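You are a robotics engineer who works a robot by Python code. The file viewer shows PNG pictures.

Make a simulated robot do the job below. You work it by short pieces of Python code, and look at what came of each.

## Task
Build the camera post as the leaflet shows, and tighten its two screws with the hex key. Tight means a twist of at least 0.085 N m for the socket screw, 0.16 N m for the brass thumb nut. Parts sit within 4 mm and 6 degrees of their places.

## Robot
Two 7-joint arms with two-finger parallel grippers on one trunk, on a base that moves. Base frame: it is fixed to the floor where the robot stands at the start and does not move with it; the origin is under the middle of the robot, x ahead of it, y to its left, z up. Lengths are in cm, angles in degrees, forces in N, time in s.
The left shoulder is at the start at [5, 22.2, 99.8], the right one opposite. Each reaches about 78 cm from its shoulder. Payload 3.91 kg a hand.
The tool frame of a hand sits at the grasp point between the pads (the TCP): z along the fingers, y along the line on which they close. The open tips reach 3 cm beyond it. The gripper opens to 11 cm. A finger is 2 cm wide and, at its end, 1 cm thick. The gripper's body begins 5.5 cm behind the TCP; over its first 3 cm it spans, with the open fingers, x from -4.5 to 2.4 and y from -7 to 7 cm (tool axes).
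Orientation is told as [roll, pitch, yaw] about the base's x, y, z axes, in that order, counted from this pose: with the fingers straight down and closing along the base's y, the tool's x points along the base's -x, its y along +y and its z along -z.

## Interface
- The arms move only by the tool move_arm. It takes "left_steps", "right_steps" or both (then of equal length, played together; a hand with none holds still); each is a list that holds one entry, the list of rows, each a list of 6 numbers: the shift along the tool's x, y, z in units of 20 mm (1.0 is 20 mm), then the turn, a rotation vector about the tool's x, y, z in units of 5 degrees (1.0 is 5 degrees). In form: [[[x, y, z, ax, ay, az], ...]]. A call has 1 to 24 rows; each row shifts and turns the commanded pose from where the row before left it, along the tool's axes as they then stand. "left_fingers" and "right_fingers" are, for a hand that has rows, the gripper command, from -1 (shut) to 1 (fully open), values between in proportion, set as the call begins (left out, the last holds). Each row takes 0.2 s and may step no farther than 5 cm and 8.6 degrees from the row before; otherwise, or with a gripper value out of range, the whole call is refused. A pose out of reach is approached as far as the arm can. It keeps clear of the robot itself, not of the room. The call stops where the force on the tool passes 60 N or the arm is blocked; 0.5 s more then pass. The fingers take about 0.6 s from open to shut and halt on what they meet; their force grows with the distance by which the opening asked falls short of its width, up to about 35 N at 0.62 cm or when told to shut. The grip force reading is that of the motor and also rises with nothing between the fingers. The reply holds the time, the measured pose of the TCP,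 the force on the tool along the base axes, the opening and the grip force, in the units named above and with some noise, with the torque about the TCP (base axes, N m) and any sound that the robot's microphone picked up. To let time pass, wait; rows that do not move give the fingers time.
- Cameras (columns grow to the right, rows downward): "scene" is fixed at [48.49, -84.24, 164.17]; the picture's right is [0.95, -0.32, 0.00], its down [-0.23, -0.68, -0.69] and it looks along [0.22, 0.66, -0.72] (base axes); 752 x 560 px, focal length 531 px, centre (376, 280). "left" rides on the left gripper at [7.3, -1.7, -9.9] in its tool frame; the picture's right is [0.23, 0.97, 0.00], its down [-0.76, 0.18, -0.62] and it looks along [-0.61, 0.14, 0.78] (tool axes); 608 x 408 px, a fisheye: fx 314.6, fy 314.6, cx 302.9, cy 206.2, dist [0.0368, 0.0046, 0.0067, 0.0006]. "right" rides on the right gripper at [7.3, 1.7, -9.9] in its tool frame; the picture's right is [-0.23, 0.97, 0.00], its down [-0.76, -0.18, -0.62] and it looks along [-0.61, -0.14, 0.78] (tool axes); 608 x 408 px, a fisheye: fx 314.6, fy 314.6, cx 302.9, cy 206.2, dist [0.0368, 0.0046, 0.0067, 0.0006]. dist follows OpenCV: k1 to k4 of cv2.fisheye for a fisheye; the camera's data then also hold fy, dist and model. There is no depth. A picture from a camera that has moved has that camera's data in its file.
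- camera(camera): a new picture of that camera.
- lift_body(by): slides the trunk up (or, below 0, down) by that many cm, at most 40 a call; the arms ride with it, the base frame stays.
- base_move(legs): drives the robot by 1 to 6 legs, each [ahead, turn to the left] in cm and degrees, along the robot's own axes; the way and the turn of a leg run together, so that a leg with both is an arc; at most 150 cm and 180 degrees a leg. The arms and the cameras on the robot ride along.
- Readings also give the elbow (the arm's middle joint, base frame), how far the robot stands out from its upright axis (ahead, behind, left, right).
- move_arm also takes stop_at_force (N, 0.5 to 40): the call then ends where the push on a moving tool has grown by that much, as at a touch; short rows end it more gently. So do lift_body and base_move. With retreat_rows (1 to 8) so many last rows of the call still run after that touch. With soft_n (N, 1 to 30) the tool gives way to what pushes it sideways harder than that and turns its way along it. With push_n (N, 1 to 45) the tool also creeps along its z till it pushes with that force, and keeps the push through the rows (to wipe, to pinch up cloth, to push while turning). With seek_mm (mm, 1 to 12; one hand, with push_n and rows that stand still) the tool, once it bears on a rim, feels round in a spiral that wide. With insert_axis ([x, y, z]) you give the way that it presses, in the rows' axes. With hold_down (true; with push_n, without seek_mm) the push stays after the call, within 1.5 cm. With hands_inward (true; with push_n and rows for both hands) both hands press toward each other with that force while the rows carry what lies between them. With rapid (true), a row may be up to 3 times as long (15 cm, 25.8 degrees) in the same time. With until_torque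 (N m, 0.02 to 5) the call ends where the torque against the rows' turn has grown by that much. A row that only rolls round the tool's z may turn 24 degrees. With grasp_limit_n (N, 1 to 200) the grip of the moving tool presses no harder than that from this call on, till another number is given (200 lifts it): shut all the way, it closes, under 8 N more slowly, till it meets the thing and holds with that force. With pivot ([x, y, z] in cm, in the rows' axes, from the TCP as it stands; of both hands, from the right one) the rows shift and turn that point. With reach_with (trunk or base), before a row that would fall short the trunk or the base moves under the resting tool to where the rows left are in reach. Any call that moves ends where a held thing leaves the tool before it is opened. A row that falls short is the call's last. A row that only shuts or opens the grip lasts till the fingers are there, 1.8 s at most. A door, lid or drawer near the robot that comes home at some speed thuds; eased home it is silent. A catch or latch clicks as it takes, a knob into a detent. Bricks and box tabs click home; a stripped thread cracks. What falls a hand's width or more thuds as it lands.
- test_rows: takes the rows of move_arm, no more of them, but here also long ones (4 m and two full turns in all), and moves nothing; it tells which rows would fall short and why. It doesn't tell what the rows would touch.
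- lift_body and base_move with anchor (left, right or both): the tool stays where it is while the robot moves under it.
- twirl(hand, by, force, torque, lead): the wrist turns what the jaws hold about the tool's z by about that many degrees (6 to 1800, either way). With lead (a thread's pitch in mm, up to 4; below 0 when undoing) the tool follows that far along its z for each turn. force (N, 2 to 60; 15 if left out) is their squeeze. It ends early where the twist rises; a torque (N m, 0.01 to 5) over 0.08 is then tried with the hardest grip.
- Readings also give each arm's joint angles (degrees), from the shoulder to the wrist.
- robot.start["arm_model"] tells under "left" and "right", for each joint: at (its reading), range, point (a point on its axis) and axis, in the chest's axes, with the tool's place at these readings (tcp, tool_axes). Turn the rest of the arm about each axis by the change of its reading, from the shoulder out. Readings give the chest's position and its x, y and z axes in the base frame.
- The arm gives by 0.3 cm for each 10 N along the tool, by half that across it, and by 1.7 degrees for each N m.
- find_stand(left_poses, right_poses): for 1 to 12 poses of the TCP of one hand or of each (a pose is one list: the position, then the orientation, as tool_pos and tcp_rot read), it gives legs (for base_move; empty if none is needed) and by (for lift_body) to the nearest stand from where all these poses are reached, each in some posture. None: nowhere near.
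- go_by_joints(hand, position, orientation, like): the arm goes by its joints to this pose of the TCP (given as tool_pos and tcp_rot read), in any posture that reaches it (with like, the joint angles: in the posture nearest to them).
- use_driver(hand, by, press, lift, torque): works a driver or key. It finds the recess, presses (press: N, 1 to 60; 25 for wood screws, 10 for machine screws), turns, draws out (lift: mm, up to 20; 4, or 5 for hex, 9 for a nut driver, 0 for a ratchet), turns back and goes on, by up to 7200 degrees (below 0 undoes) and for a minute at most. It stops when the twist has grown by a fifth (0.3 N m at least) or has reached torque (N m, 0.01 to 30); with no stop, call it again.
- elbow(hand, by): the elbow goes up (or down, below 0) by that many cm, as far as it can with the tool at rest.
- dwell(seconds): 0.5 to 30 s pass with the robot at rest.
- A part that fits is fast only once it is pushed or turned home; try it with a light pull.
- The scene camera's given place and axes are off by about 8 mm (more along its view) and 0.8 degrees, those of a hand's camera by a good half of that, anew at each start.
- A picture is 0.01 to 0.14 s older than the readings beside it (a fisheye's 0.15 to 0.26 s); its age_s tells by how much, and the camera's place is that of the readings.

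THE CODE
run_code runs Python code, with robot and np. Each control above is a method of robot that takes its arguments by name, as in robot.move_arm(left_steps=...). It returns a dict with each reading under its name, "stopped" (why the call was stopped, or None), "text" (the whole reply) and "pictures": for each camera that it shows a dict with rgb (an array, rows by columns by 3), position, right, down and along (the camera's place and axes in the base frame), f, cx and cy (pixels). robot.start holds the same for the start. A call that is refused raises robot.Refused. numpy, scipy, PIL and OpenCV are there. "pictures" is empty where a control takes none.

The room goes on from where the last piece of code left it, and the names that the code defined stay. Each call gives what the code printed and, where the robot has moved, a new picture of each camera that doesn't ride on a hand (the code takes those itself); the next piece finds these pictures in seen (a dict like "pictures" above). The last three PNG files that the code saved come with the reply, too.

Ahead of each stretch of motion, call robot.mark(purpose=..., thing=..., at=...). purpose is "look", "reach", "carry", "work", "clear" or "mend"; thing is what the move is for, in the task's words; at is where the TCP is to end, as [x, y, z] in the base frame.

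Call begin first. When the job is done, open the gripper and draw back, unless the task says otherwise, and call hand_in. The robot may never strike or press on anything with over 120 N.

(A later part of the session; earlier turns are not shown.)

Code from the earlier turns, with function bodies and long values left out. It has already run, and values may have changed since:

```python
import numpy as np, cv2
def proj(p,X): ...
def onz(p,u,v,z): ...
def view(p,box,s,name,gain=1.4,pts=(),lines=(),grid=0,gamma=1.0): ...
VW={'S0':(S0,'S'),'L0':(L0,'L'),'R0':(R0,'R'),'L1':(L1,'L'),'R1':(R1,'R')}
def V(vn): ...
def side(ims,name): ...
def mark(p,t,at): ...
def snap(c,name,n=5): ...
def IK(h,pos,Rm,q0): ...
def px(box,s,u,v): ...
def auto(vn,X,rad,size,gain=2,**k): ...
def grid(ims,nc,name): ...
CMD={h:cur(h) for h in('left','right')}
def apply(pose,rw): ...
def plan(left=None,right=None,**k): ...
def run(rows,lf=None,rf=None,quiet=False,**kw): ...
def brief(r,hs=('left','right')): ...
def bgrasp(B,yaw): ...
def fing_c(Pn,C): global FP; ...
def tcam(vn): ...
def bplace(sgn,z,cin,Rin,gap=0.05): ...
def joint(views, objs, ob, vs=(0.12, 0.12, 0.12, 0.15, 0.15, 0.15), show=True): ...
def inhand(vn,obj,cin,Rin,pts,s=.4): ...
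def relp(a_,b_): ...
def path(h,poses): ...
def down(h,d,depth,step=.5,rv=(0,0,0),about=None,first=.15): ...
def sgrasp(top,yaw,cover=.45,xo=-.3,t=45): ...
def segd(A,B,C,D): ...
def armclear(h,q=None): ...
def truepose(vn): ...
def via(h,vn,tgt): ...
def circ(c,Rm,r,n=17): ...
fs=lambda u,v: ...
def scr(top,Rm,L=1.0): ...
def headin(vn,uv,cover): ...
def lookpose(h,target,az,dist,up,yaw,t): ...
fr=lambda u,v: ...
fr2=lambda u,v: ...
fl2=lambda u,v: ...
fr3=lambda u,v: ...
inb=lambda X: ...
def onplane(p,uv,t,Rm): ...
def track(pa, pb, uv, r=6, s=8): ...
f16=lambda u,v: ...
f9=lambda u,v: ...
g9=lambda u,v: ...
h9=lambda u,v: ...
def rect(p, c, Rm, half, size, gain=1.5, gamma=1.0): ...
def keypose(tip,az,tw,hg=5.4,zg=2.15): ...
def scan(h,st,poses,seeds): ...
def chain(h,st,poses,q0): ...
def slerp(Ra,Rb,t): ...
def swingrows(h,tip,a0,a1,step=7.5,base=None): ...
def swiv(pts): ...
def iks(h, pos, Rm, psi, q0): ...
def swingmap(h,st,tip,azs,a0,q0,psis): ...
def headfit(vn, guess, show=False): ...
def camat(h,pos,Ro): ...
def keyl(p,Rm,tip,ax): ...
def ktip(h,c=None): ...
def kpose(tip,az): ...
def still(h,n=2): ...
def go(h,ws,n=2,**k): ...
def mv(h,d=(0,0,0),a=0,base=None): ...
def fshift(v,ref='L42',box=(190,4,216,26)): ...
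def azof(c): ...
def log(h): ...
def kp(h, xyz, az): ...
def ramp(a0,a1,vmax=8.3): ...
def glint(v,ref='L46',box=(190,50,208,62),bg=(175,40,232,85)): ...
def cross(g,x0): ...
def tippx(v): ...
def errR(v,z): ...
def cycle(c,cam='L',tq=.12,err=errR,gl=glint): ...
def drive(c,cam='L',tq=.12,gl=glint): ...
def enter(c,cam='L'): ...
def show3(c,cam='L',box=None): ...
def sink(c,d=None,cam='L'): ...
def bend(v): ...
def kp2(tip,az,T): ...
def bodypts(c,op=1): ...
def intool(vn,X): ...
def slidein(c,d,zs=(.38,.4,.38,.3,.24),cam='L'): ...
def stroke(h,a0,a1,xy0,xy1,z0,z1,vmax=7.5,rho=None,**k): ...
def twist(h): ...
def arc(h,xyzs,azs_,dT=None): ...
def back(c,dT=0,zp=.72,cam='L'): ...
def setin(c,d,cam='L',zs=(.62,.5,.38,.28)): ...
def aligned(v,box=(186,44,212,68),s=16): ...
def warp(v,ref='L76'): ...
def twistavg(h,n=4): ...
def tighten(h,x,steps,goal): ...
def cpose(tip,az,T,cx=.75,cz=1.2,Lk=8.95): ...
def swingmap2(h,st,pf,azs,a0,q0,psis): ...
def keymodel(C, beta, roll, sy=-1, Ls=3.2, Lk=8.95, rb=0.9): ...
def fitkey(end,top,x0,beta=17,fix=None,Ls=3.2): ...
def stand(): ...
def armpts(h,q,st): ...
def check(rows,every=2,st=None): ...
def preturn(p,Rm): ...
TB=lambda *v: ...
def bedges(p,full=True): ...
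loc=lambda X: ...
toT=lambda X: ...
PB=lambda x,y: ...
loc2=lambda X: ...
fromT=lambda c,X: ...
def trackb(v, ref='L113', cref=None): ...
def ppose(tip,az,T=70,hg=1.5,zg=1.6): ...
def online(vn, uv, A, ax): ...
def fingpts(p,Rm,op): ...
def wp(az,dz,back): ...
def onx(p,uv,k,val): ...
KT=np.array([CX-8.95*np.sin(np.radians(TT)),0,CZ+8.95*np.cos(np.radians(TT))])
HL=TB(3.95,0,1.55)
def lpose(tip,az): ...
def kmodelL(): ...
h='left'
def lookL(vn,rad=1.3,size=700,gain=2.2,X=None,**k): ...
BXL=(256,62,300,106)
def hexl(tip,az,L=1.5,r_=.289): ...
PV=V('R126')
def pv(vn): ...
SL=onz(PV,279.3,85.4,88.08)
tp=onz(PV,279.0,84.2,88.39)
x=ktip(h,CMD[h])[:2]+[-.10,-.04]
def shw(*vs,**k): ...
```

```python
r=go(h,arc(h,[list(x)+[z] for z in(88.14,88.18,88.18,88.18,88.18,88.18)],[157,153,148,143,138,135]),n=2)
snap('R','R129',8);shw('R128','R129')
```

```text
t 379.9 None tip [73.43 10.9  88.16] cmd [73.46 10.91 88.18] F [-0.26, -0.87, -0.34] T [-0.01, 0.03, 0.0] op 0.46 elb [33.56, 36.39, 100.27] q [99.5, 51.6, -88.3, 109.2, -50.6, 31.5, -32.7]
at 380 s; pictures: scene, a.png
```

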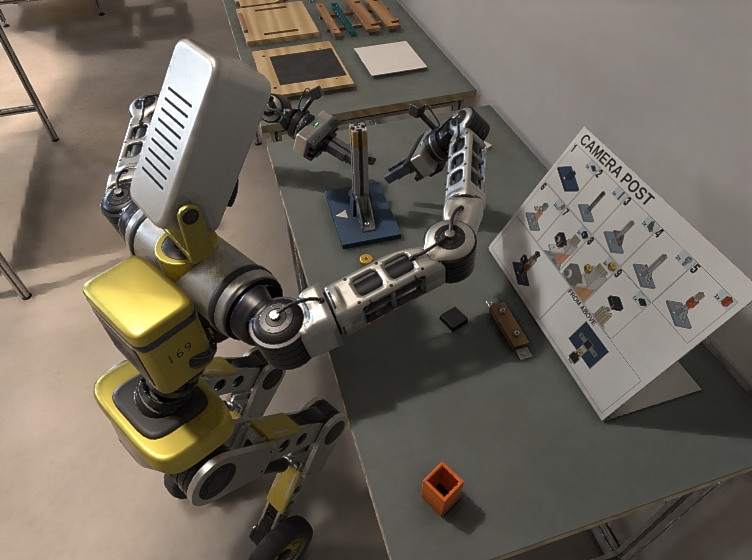

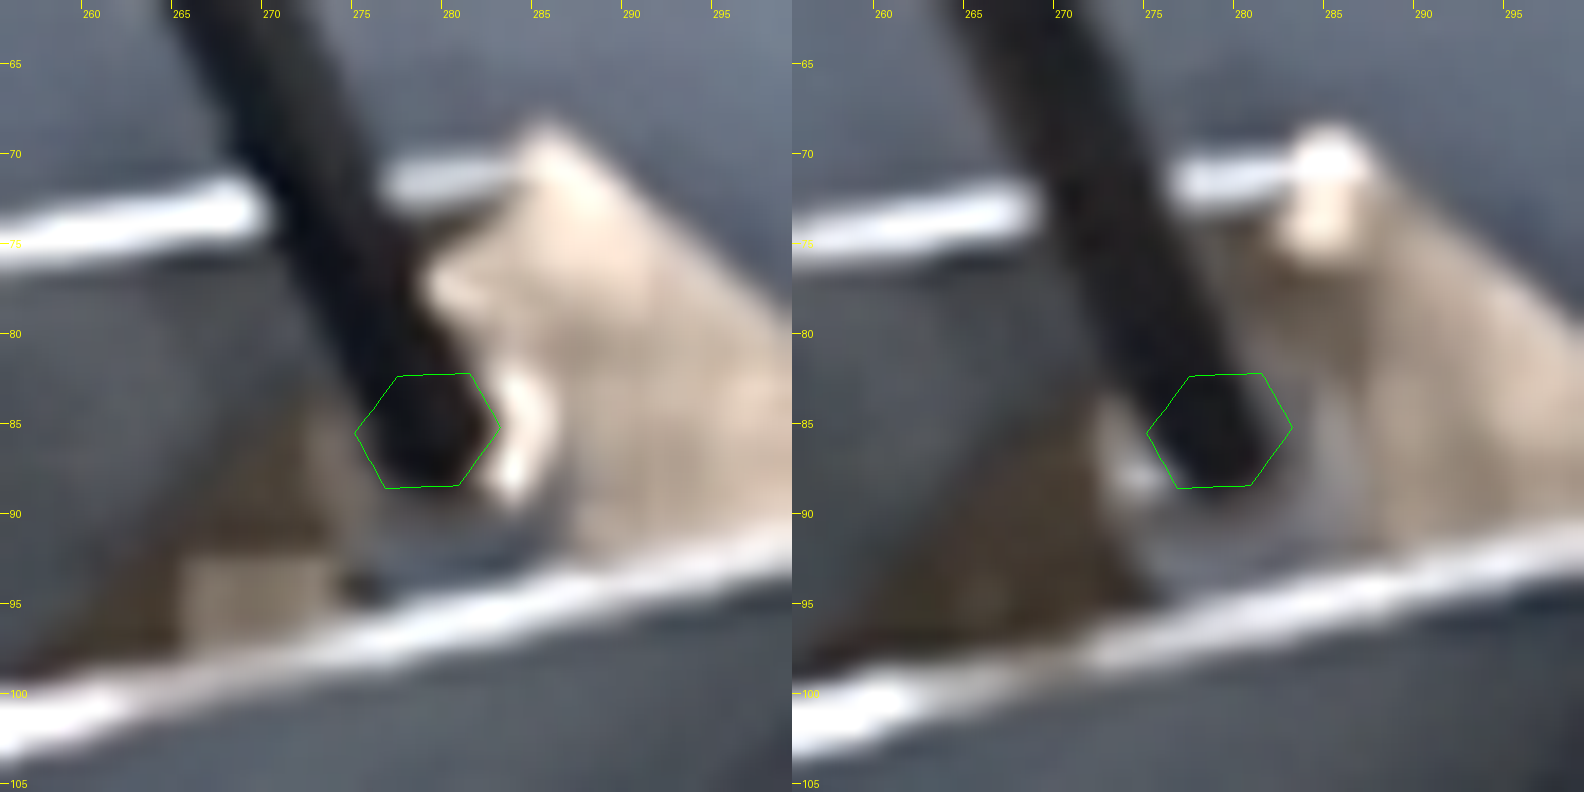

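```python
r=go(h,arc(h,[list(x+[0,-.01])+[z] for z in(88.06,87.95,87.88,87.85,87.85,87.85)],[132,126,119,112,106,103]),n=2,until_torque=.1)
snap('R','R130',8);shw('R129','R130');print(twist(h))
```

```text
t 381.6 None tip [73.53 10.79 88.12] cmd [73.46 10.9  87.85] F [-1.45, -0.93, 2.61] T [-0.12, 0.1, -0.05] op 0.46 elb [41.42, 33.7, 96.61] q [88.1, 35.9, -73.8, 78.4, -31.1, 72.6, -66.9]
-0.02
at 382 s; pictures: scene, a.png
```

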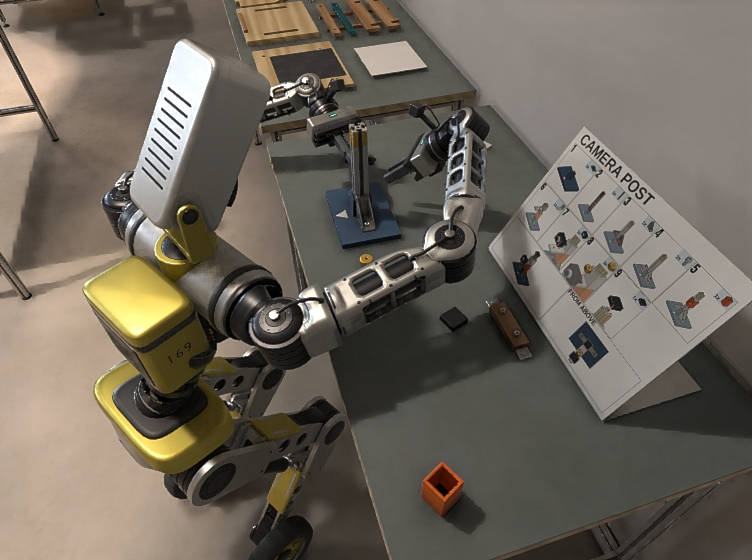

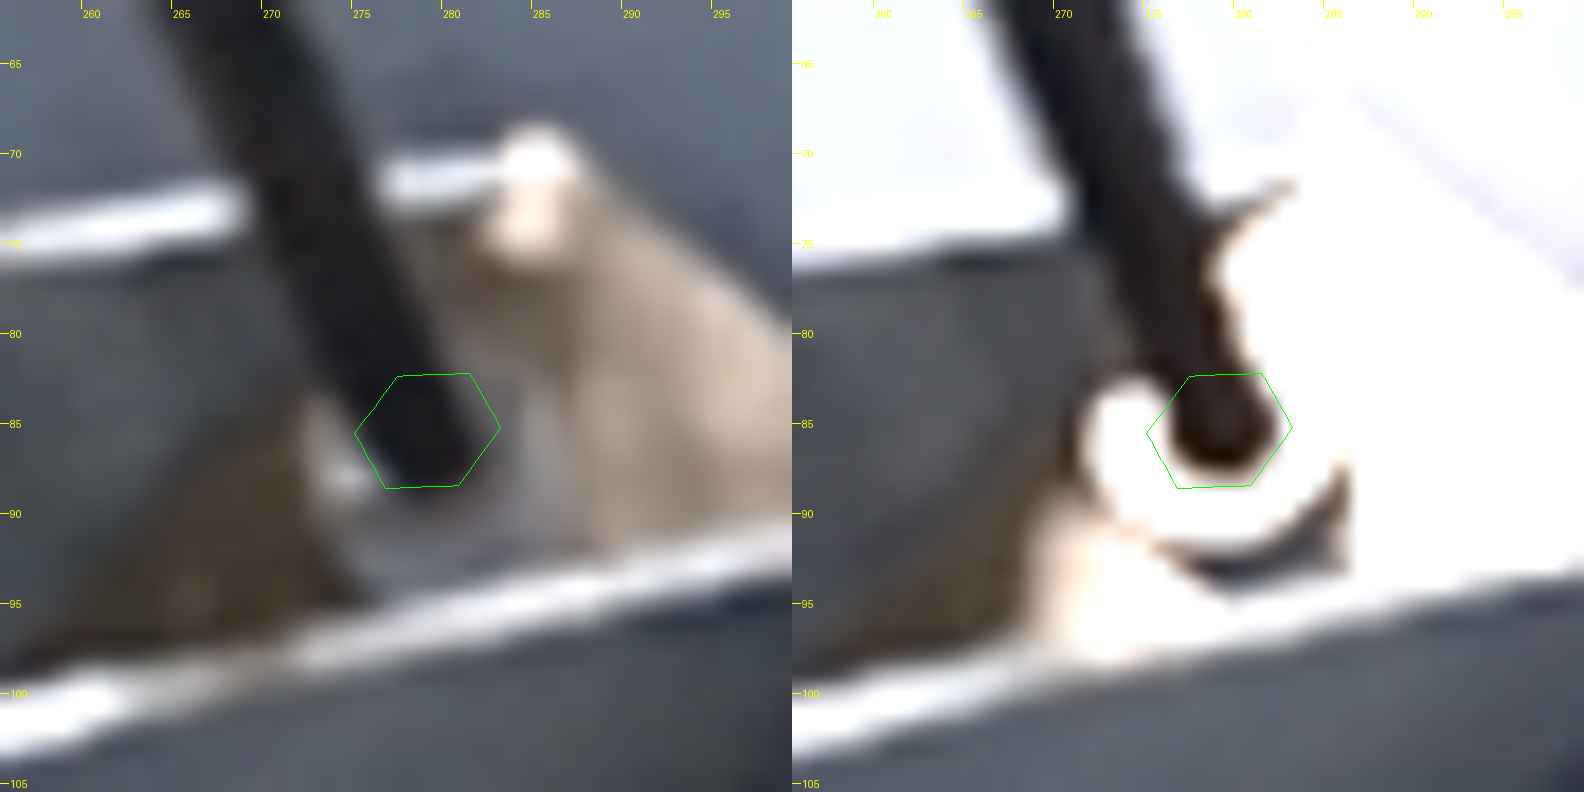

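```python
x1=x+[-.09,-.05]
r=stroke(h,103,72,x+[-.04,-.03],x1,87.85,87.83,rho=0,n=2,until_torque=.1)
snap('R','R131',8)
def shw(*vs,gain=2,box=BXL,**k): side([view(pv(v),box,18 if len(vs)<3 else 13,None,gain,gamma=.75,grid=5,lines=hexl(SL,159.5,0,.3),**k) for v in vs],'a.png')
shw('R130','R131',gain=1.2);print(twist(h),armclear(h))
```

```text
t 383.3 None tip [73.52 10.97 88.09] cmd [73.37 10.86 87.83] F [-0.13, 0.43, 6.87] T [-0.06, 0.05, 0.0] op 0.46 elb [51.66, 25.2, 98.99] q [91.3, 10.3, -73.8, 35.7, -29.6, 115.2, -87.8]
0.004 [29.4 23.1 13.1]
at 383 s; pictures: scene, a.png
```

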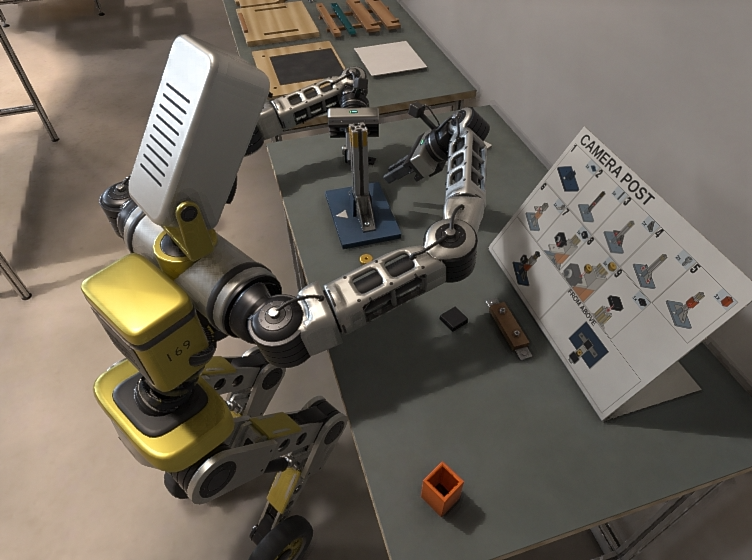

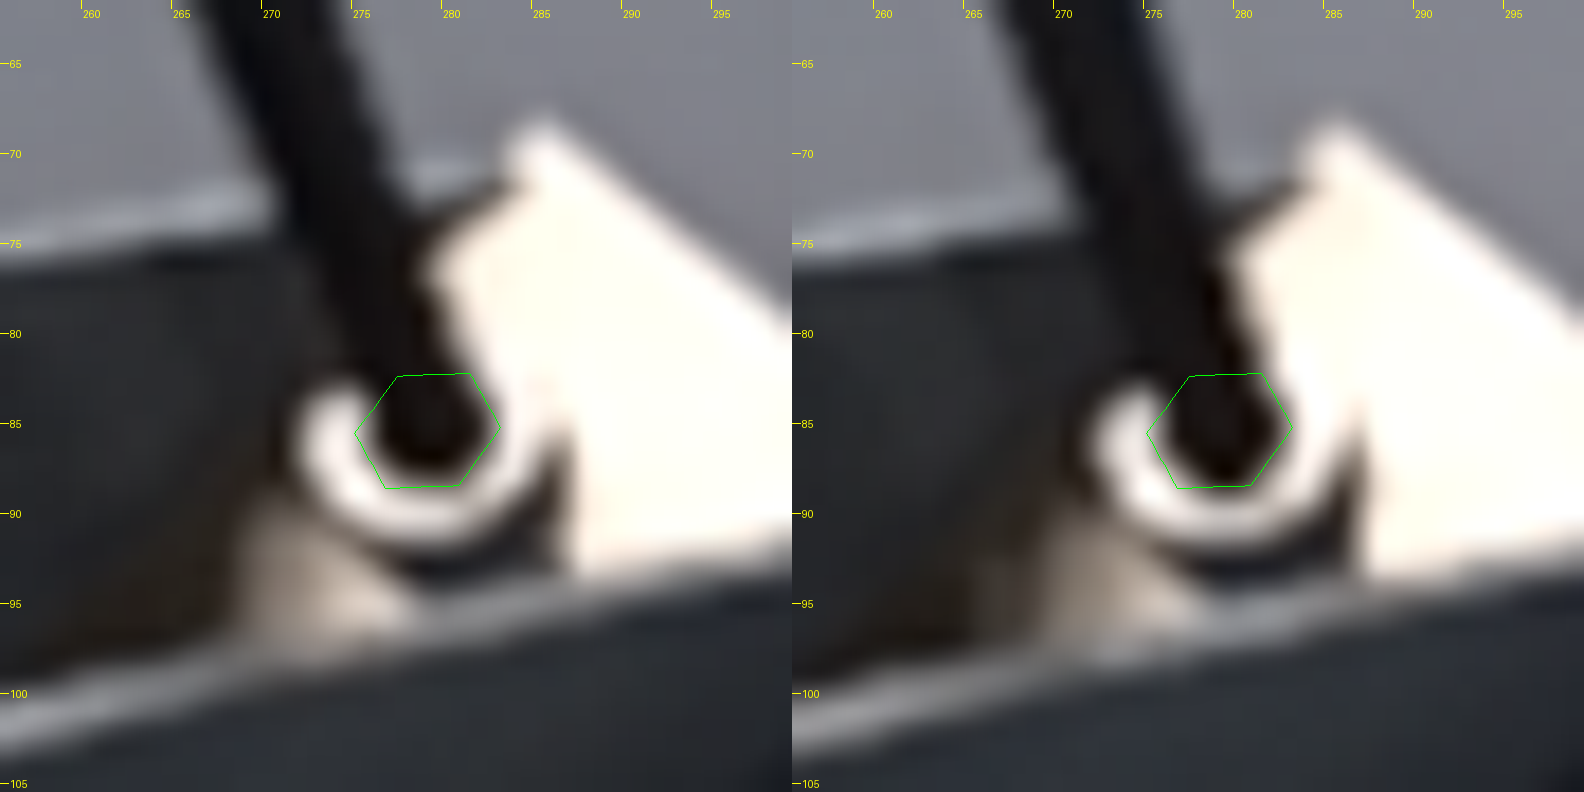

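```python
CL=dict(h='left',a0=197,a1=72,xy0=[73.47,10.94],xy1=[73.37,10.87],z=87.87,n=1,img=131)
r=back(CL,cam='R');print(armclear(h))
shw('R127','R132',gain=3)
```

```text
t 388.3 None tip [73.79 10.88 88.49] cmd [73.47 10.94 88.59] F [-0.05, -0.04, 0.21] T [0.0, -0.01, 0.0] op 0.46 elb [43.1, 31.49, 106.96] q [110.1, 29.3, -93.7, 130.0, -143.3, 84.8, 94.8]
[39.3 18.1  7.3]
at 388 s; pictures: scene, a.png
```

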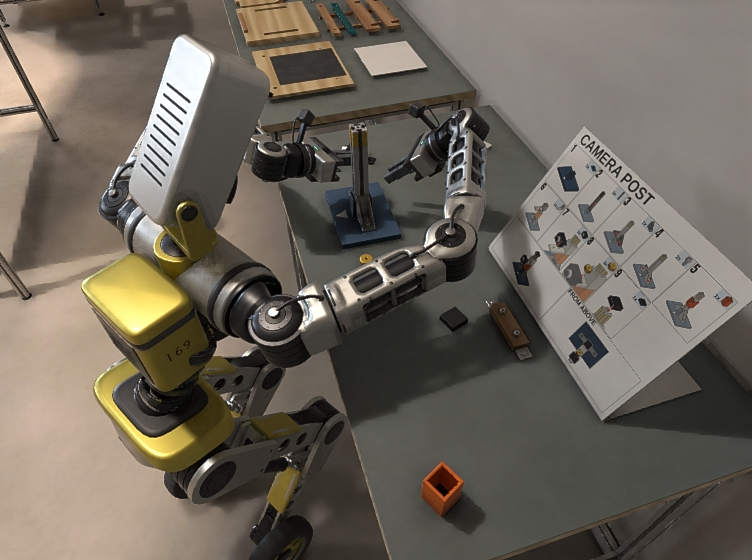

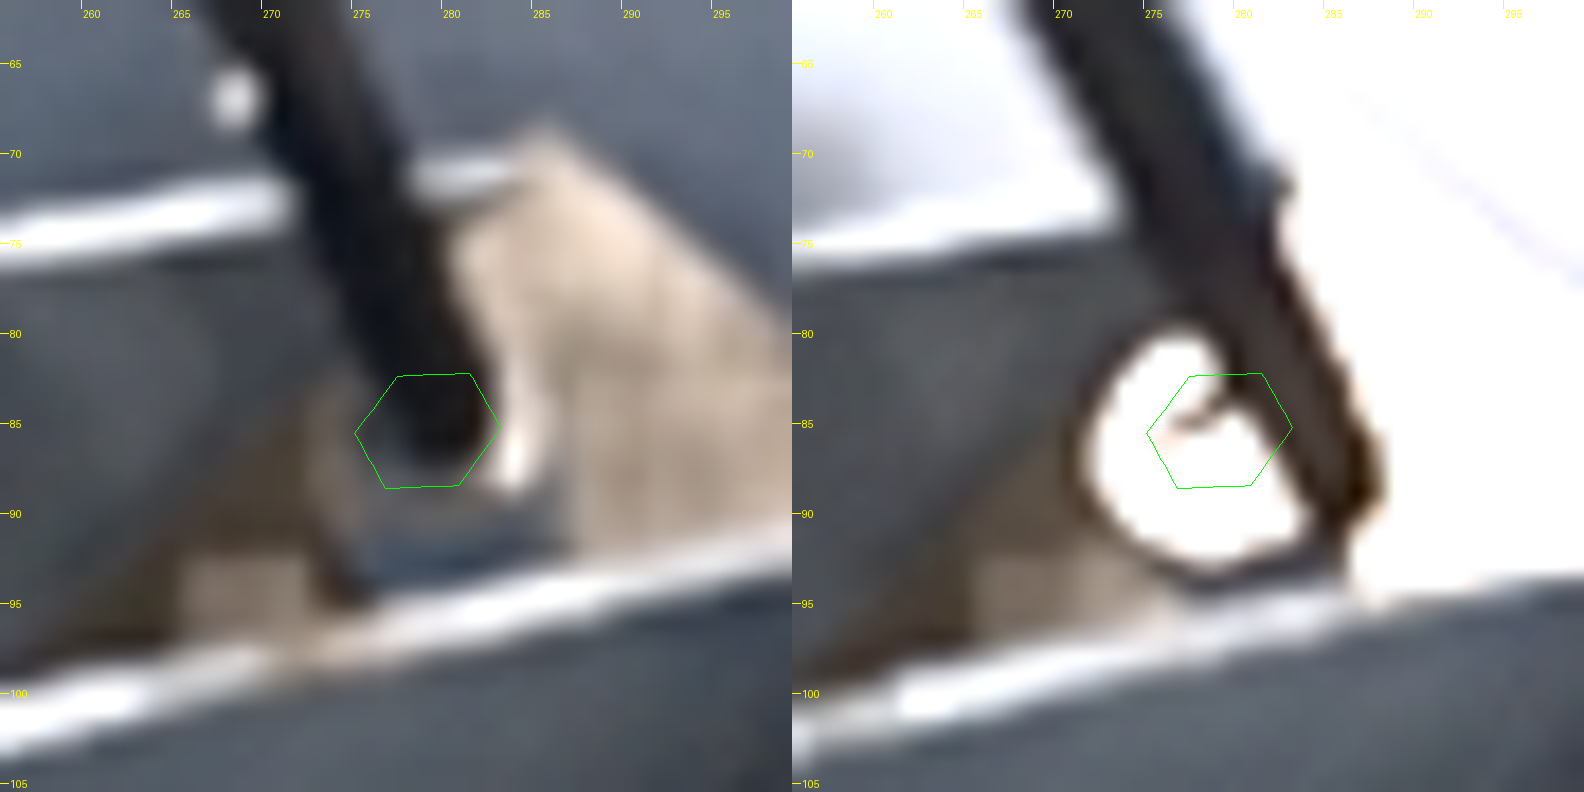

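```python
def tipfit(vn,z,x0,az,show=True):
    # dark hexagon prism against what lies behind: match its outline to the picture's edges
    p=pv(vn);g=p['f32'].astype(np.float32).mean(2);g=np.log(g+12)
    from scipy.ndimage import map_coordinates as mc
    from scipy.spatial import ConvexHull
    def score(xy):
        cs=np.array([[.289*np.cos(a),.289*np.sin(a),dz] for a in np.radians(az+np.arange(0,360,60)) for dz in(0,2.6)])+[xy[0],xy[1],z]
        uv=proj(p,cs);hv=ConvexHull(uv).vertices;P=uv[hv];top=cs[hv,2]>z+1;s=0
        for i in range(len(P)):
            j=(i+1)%len(P)
            if top[i] and top[j]:continue
            A,B=P[i],P[j];L=np.linalg.norm(B-A);n=np.array([B[1]-A[1],A[0]-B[0]])/L;t=(np.arange(int(L*2)+1)+.5)/(int(L*2)+1)
            Q=A+np.outer(t,B-A);o=mc(g,(Q+.9*n).T[::-1],order=1);i_=mc(g,(Q-.9*n).T[::-1],order=1)
            s+=(o-i_).mean()*L*(1 if top[i] or top[j] else 2.5)
        return s
    best=np.array(x0,float)
    for st,n in((.06,8),(.015,4)):
        G=[best+st*np.array([i,j]) for i in range(-n,n+1) for j in range(-n,n+1)];best=G[int(np.argmax([score(q) for q in G]))]
    return np.r_[best,z]
for vn,z,az in(('R127',88.15,159.5),('R128',88.08,158.5),('R132',88.2,197)):
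    t_=tipfit(vn,z,SL[:2]+[.1,.1],az);print(vn,t_-SL)
side([view(pv('R127'),BXL,18,None,2,gamma=.75,grid=5,lines=hexl(tipfit('R127',88.15,SL[:2],159.5),159.5)),view(pv('R132'),BXL,18,None,1.0,gamma=.75,grid=5,lines=hexl(t_,197)+circ(SL,np.eye(3),.5))],'a.png')
```

```text
R127 [0.01 0.12 0.07]
R128 [0.02 0.01 0.  ]
R132 [0.55 0.1  0.12]
at 388 s; pictures: a.png
```

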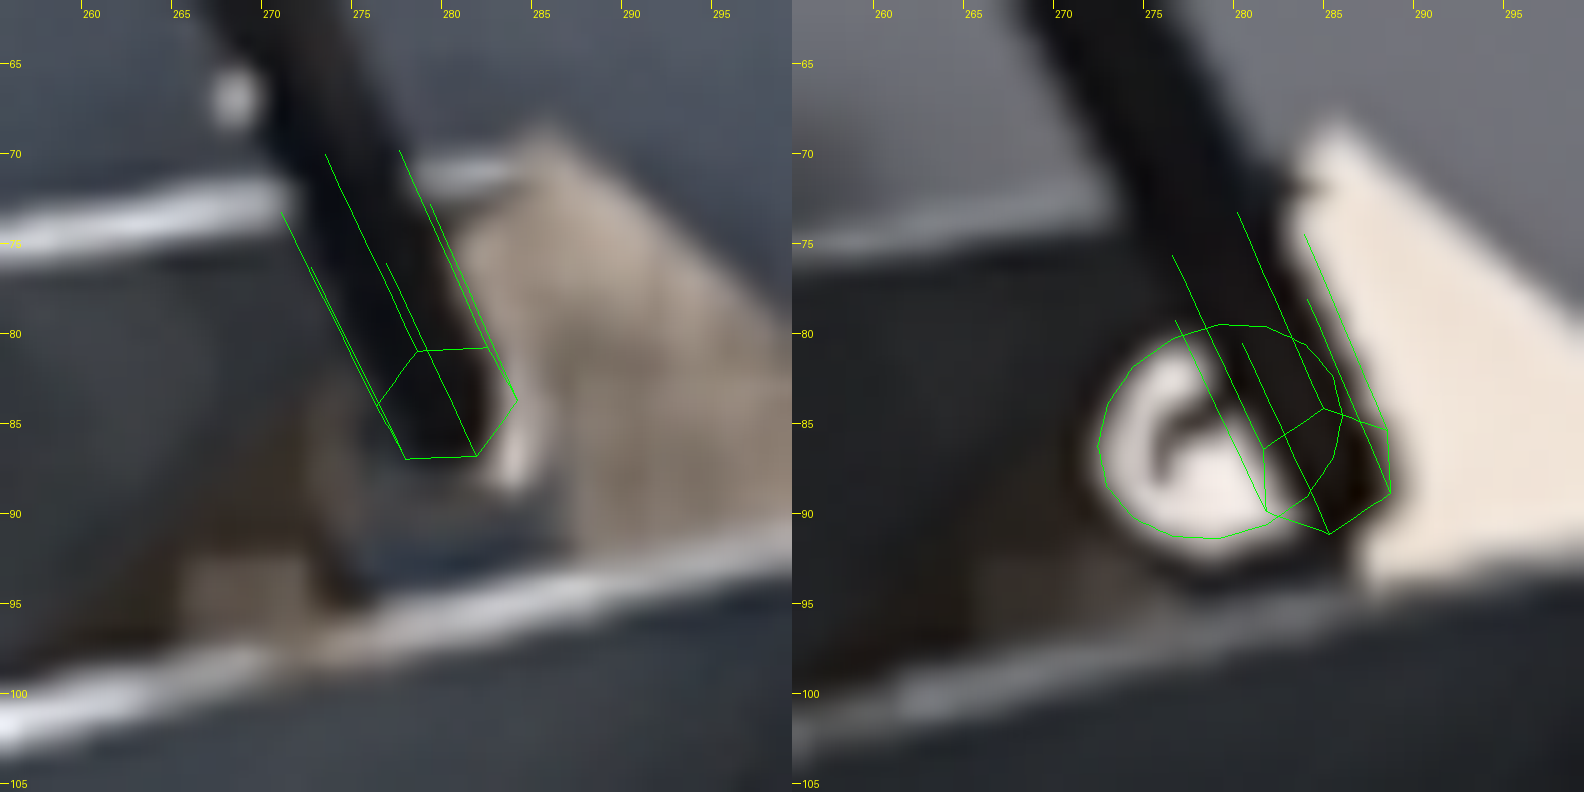

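```python
x=ktip(h,CMD[h])[:2]+[-.40,-.12]
r=go(h,arc(h,[list(x)+[z] for z in(88.62,88.6)],[197]*2),n=2)
snap('R','R133',8);CL['img']=133
def meas(vn,az,z,c=CL):
    t_=tipfit(vn,z,SL[:2],az);print(vn,'off',np.round(t_-SL,2));return t_
t_=meas('R133',197,88.2)
side([view(pv('R133'),BXL,18,None,1,gamma=.75,grid=5),view(pv('R133'),BXL,18,None,1.0,gamma=.75,grid=5,lines=hexl(t_,197)+circ(SL,np.eye(3),.5))],'a.png')
```

```text
t 389.2 None tip [73.14 10.74 88.54] cmd [73.07 10.82 88.6 ] F [-0.24, -0.22, -0.48] T [0.01, 0.02, 0.02] op 0.46 elb [42.8, 31.43, 107.09] q [110.3, 29.5, -93.4, 131.2, -142.9, 85.6, 95.1]
R133 off [ 0.06 -0.04  0.12]
at 389 s; pictures: scene, a.png
```

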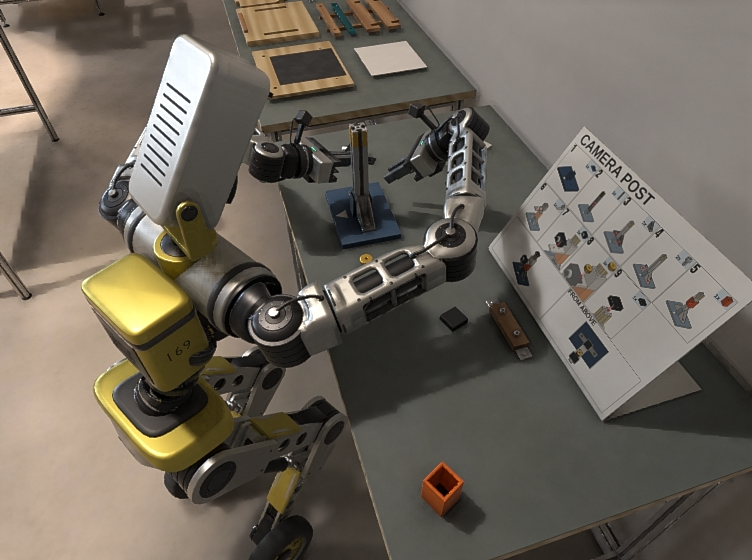

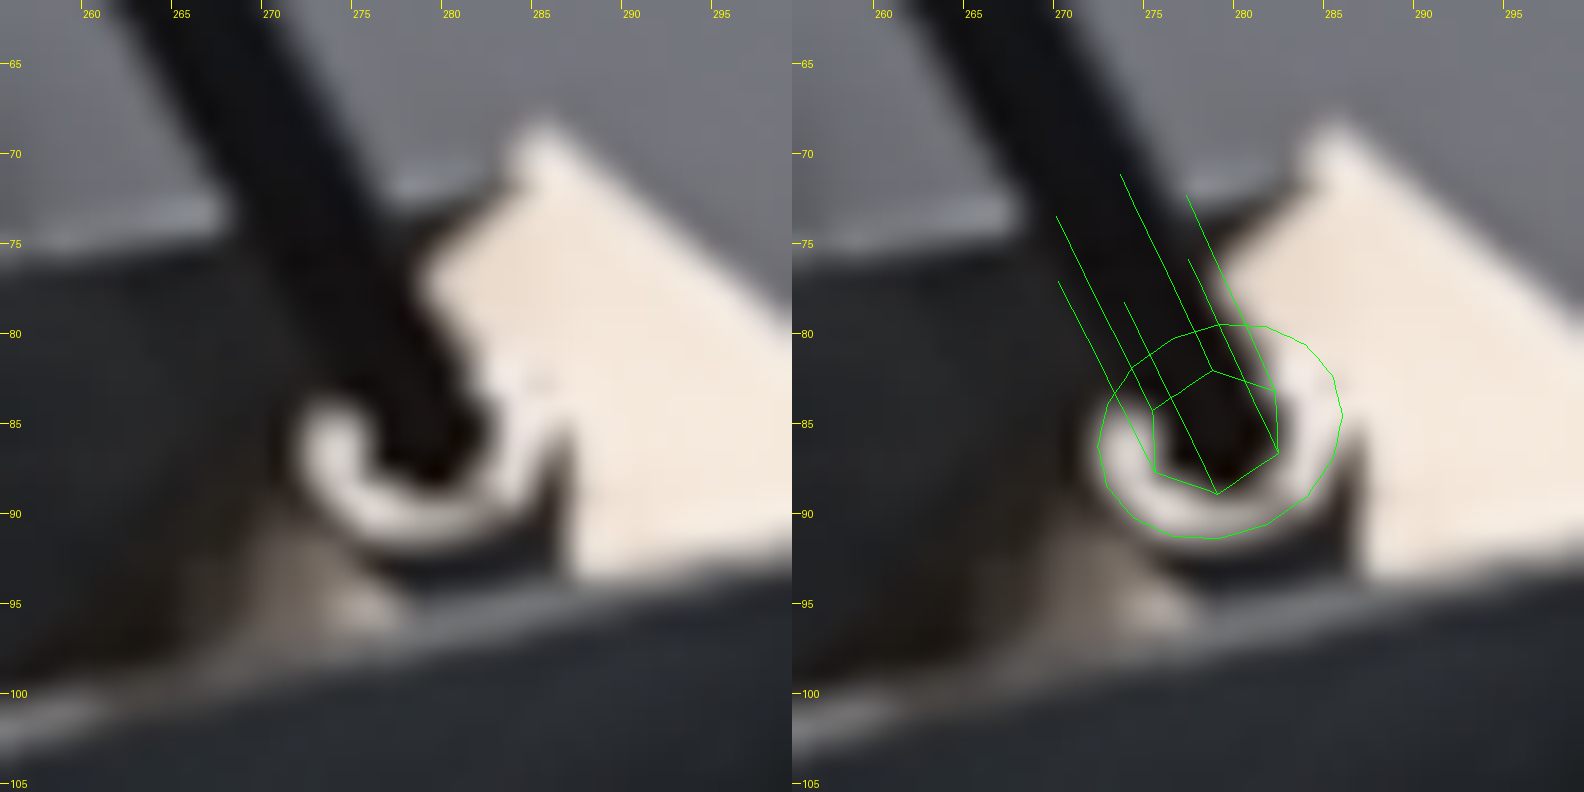

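```python
from scipy.ndimage import map_coordinates as mc
def lean(vn,S=None,zs=np.arange(1.6,6.3,.25)):
    S=SL if S is None else S
    p=pv(vn);g=np.log(p['f32'].astype(np.float32).mean(2)+12);v=S-p['position'];e=np.array([v[1],-v[0],0]);e/=np.linalg.norm(e)
    s=np.arange(-.9,.9,.01);o=[]
    for z in zs:
        uv=proj(p,S+[0,0,z]+np.outer(s,e))
        if uv[:,1].min()<1: continue
        f=mc(g,uv.T[::-1],order=1);d=np.gradient(np.convolve(f,np.ones(7)/7,'same'));d[:8]=0;d[-8:]=0
        best=max(((-d[i]+d[j],(s[i]+s[j])/2) for i in range(len(s)) for j in range(i+47,min(i+62,len(s)))))
        o.append((z,best[1]))
    o=np.array(o);k=np.polyfit(o[:,0],o[:,1],1);return np.degrees(k[0]).round(2),k[1].round(2),np.std(o[:,1]-np.polyval(k,o[:,0])).round(3),np.degrees(np.arctan2(e[1],e[0])).round()
for vn in('R126','R127','R128','R129','R130','R131','R132','R133'):print(vn,lean(vn))
```

```text
R126 (np.float64(0.63), np.float64(-0.15), np.float64(0.018), np.float64(66.0))
R127 (np.float64(0.56), np.float64(0.13), np.float64(0.021), np.float64(66.0))
R128 (np.float64(0.14), np.float64(0.04), np.float64(0.013), np.float64(66.0))
R129 (np.float64(0.84), np.float64(-0.05), np.float64(0.006), np.float64(66.0))
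R130 (np.float64(2.03), np.float64(0.02), np.float64(0.018), np.float64(66.0))
R131 (np.float64(2.87), np.float64(0.02), np.float64(0.009), np.float64(66.0))
R132 (np.float64(-1.77), np.float64(0.34), np.float64(0.008), np.float64(66.0))
R133 (np.float64(-1.69), np.float64(0.01), np.float64(0.007), np.float64(66.0))
at 389 s; pictures: none, as the robot has not moved
```

```python
def headfit(vn):
    # centre of the bright head ring in the picture
    return None
ok=setin(CL,[-.04,.02],cam='R');print(ok)
side([view(pv('R133'),BXL,18,None,1,gamma=.75,grid=5),view(pv('R134'),BXL,18,None,1.0,gamma=.75,grid=5,lines=circ(SL,np.eye(3),.5))],'a.png')
```

```text
t 390.5 None tip [73.25 10.86 88.16] cmd [73.03 10.84 88.15] F [-0.71, -1.1, 2.4] T [-0.11, 0.01, 0.0] op 0.46 elb [42.27, 32.02, 106.46] q [109.4, 31.2, -93.6, 131.8, -143.9, 83.0, 94.2]
True
at 391 s; pictures: scene, a.png
```

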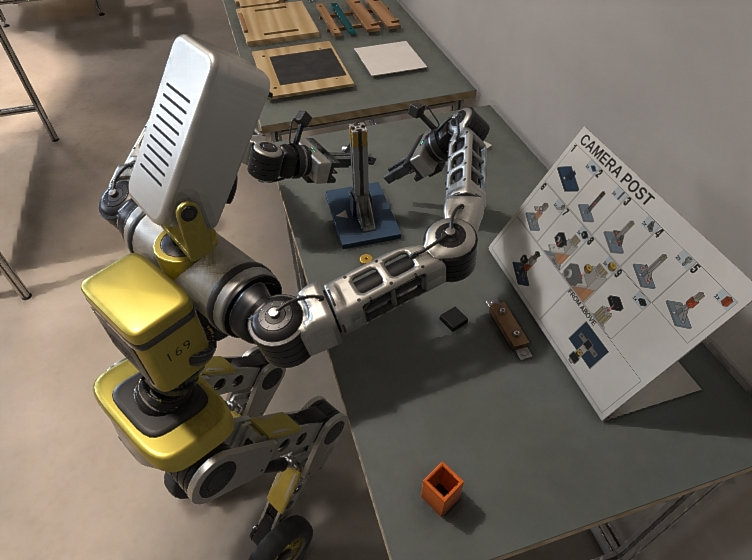

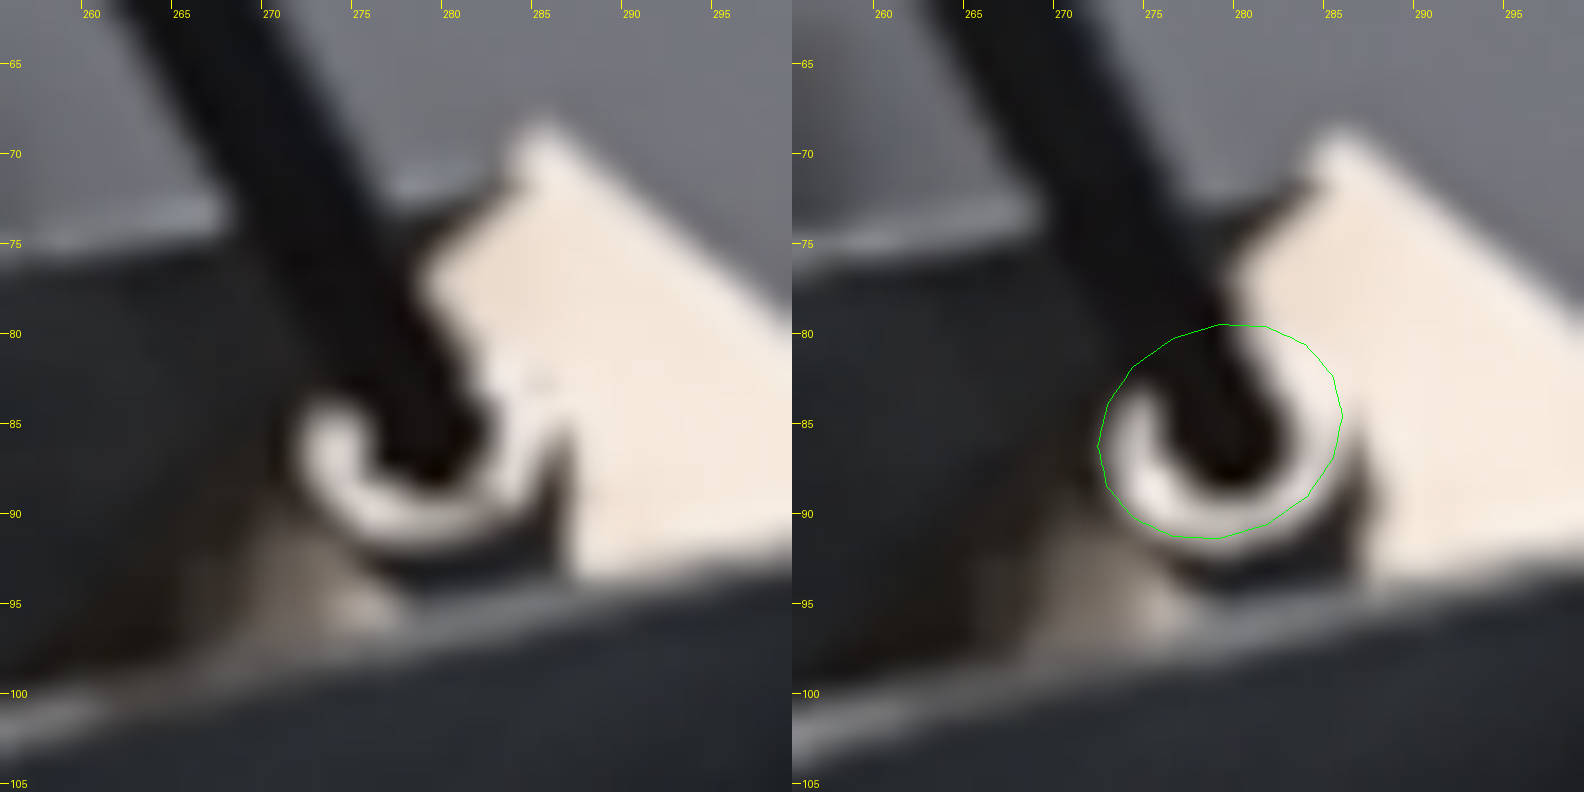

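```python
LOG=[]
def seg(a1,xy,z,tq=.1):
    a=azof(CMD[h])%360;t0=ktip(h,CMD[h])
    r=stroke(h,a,a1,t0[:2],xy,t0[2],z,rho=0,n=3,until_torque=tq);F=np.array(r[h+'_mean force'])
    CL['img']+=1;vn='R%d'%CL['img'];snap('R',vn,5);print(vn,'lean',lean(vn)[:2],'twist',twist(h));LOG.append((a1,xy,z,F));return F
F=seg(160,np.array([73.16,10.88]),87.9)
side([view(pv('R134'),BXL,18,None,1,gamma=.75,grid=5),view(pv('R135'),BXL,18,None,2.0,gamma=.75,grid=5,lines=circ(SL,np.eye(3),.5))],'a.png')
```

```text
t 392.4 None tip [73.24 10.84 88.07] cmd [73.16 10.88 87.9 ] F [-2.3, 0.08, 5.98] T [-0.09, 0.1, -0.01] op 0.46 elb [32.46, 36.05, 104.53] q [110.3, 52.3, -99.5, 126.8, -126.9, 28.7, 55.3]
R135 lean (np.float64(0.06), np.float64(0.06)) twist 0.004
at 392 s; pictures: scene, a.png
```

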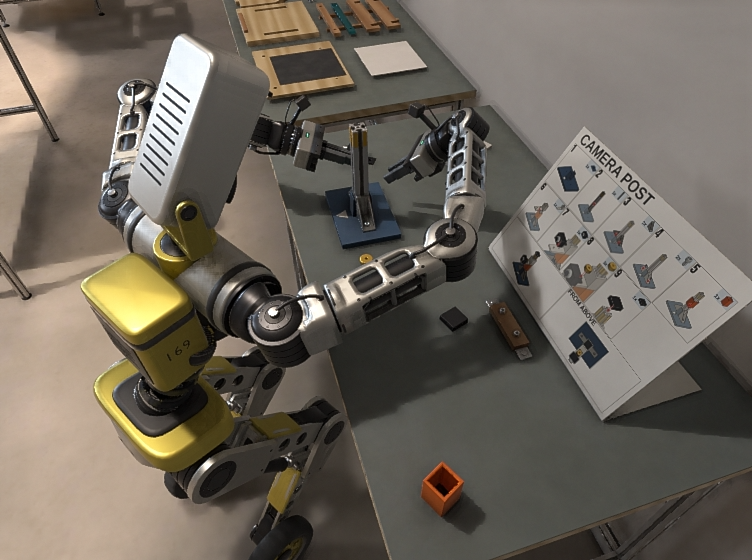

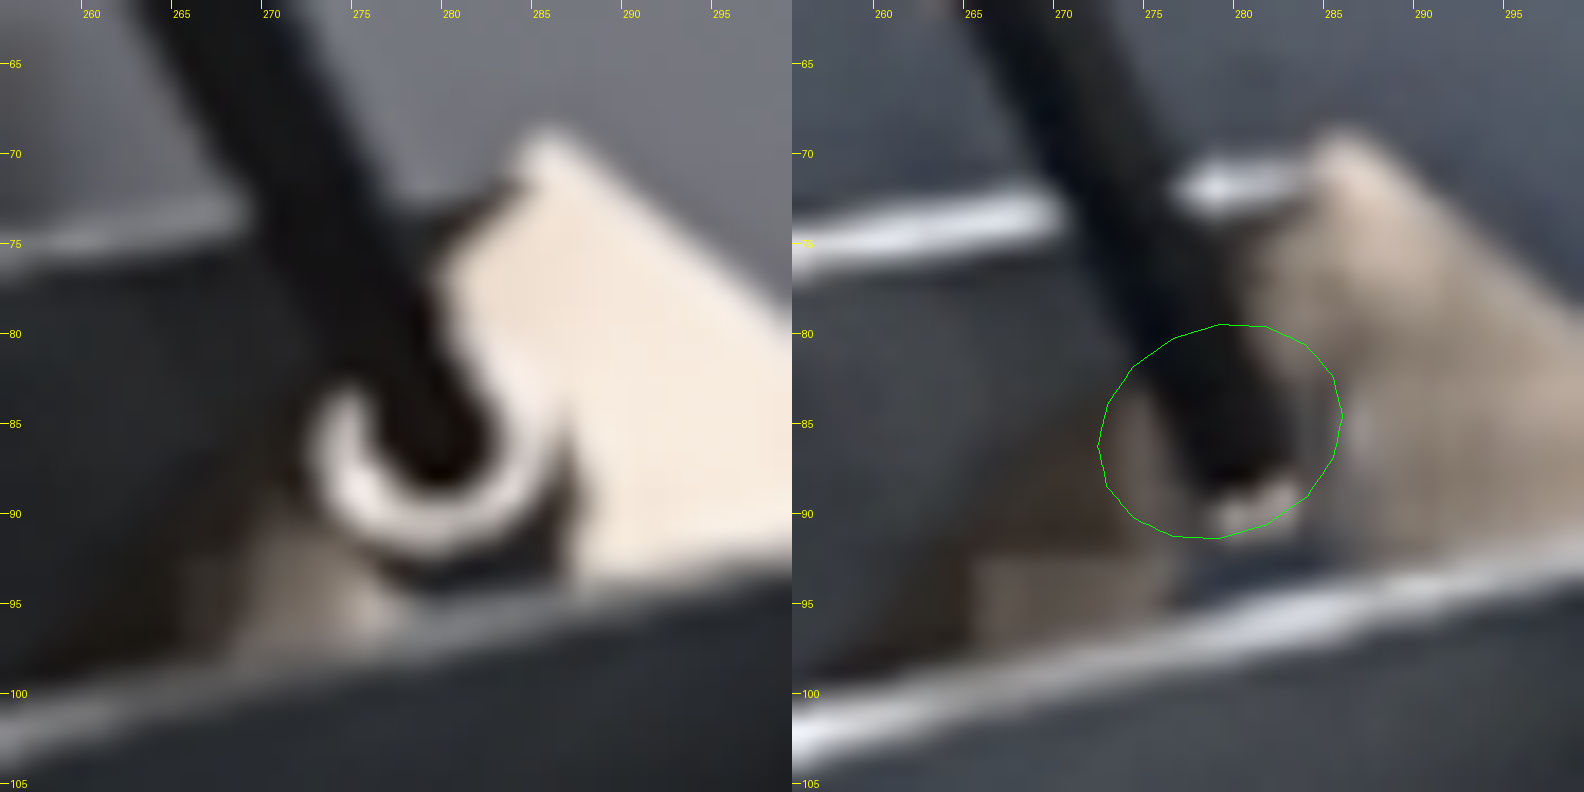

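```python
F=seg(115,np.array([73.26,11.08]),87.9)
F=seg(75,np.array([73.46,11.12])+.03*F[:2],87.88)
side([view(pv('R136'),BXL,18,None,1,gamma=.75,grid=5),view(pv('R137'),BXL,18,None,1.0,gamma=.75,grid=5,lines=circ(SL,np.eye(3),.5))],'a.png')
```

```text
t 394.9 None tip [73.32 11.16 88.17] cmd [73.26 11.08 87.9 ] F [-0.26, -0.41, 4.32] T [-0.13, -0.04, -0.01] op 0.46 elb [37.51, 35.32, 97.59] q [88.3, 44.2, -76.3, 91.7, -34.8, 56.4, -59.1]
R136 lean (np.float64(2.73), np.float64(0.05)) twist -0.002
t 397.0 None tip [73.63 11.22 88.18] cmd [73.45 11.11 87.88] F [-1.59, 1.19, 4.89] T [-0.01, 0.17, -0.05] op 0.46 elb [50.5, 26.41, 98.52] q [90.9, 13.2, -73.9, 40.2, -29.3, 111.1, -85.6]
R137 lean (np.float64(3.26), np.float64(0.1)) twist -0.017
at 397 s; pictures: scene, a.png
```

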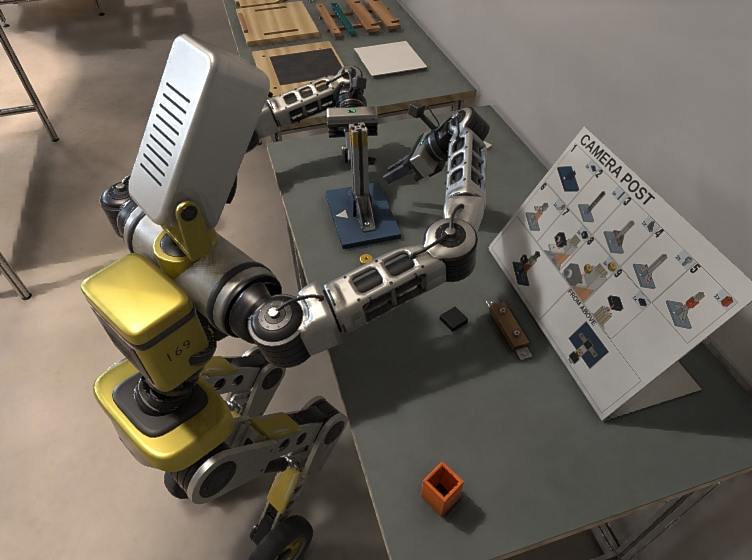

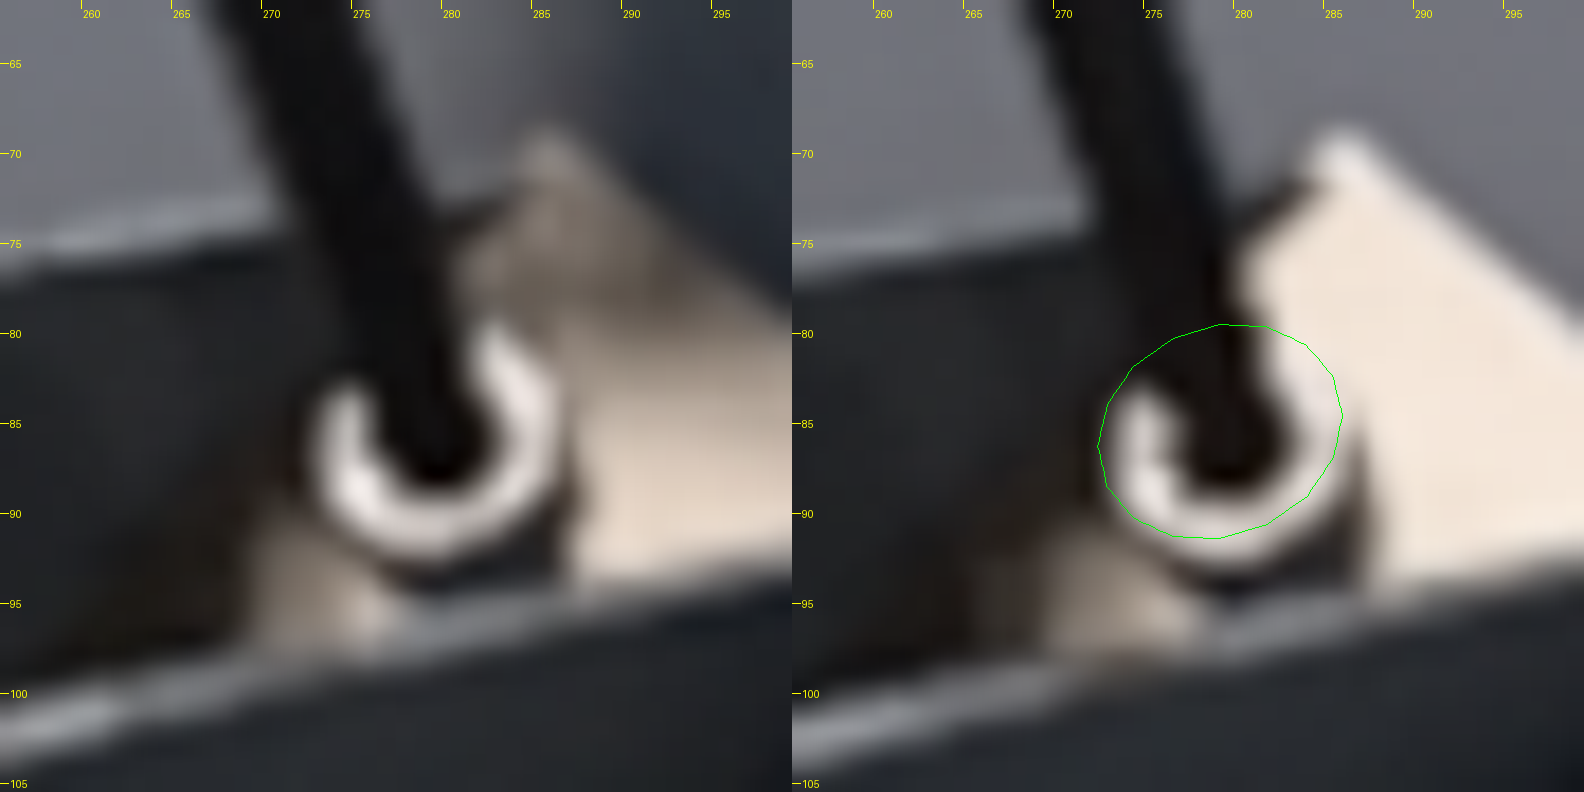

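```python
KT=KT+.3*np.array([np.cos(np.radians(70)),0,np.sin(np.radians(70))]);print(KT,ktip(h,CMD[h]))
CL.update(a0=200,a1=75,xy0=[73.26,10.86],xy1=[73.33,10.85],z=87.87,n=2)
def ringfit(vn,z,x0):
    p=pv(vn);g=np.log(p['f32'].astype(np.float32).mean(2)+12);a=np.radians(np.r_[215:345:5]);e=np.c_[np.cos(a),np.sin(a),0*a]
    def score(xy):
        c=np.r_[xy,z];return (mc(g,proj(p,c+.44*e).T[::-1],order=1)-mc(g,proj(p,c+.58*e).T[::-1],order=1)).mean()
    best=np.array(x0,float)
    for st,n in((.04,4),(.01,4)):
        G=[best+st*np.array([i,j]) for i in range(-n,n+1) for j in range(-n,n+1)];best=G[int(np.argmax([score(q) for q in G]))]
    return np.r_[best,z]
def meas(c=CL,hov=.14,show=True):
    vn='R%d'%c['img'];zh=88.08+c['z']-87.87;s_=ringfit(vn,zh,SL[:2]);t_=tipfit(vn,zh+hov,s_[:2],azof(CMD[h]));print(vn,'ring',np.round(s_-SL,2),'tip off',np.round(t_-s_,2),'lean',lean(vn)[0])
    if show: side([view(pv(vn),BXL,15,None,1,gamma=.75,grid=5),view(pv(vn),BXL,15,None,1.0,gamma=.75,grid=5,lines=hexl(t_,azof(CMD[h]))+circ(s_,np.eye(3),.5))],'a.png')
    return (t_-s_)[:2]
for vn in('R130','R131','R132','R133','R134','R136','R137'):print(vn,ringfit(vn,88.08,SL[:2])-SL)
r=back(CL,dT=-3.3,cam='R');o=meas();print(armclear(h))
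```

```text
[-8.06  0.    5.14] [73.37 10.82 87.88]
R130 [-0.03  0.01  0.  ]
R131 [0.05 0.01 0.  ]
R132 [ 0.05 -0.03  0.  ]
R133 [ 0.01 -0.02  0.  ]
R134 [0.07 0.   0.  ]
R136 [0.07 0.   0.  ]
R137 [ 0.1  -0.02  0.  ]
t 401.9 None tip [73.48 10.87 88.46] cmd [73.26 10.86 88.59] F [0.02, 0.3, -0.22] T [0.01, -0.01, 0.0] op 0.46 elb [42.4, 29.1, 111.61] q [121.1, 26.1, -101.6, 127.8, -134.1, 81.1, 101.4]
R138 ring [ 0.09 -0.04 -0.  ] tip off [0.09 0.03 0.14] lean -0.31
[38.8 17.5  7. ]
at 402 s; pictures: scene, a.png
```

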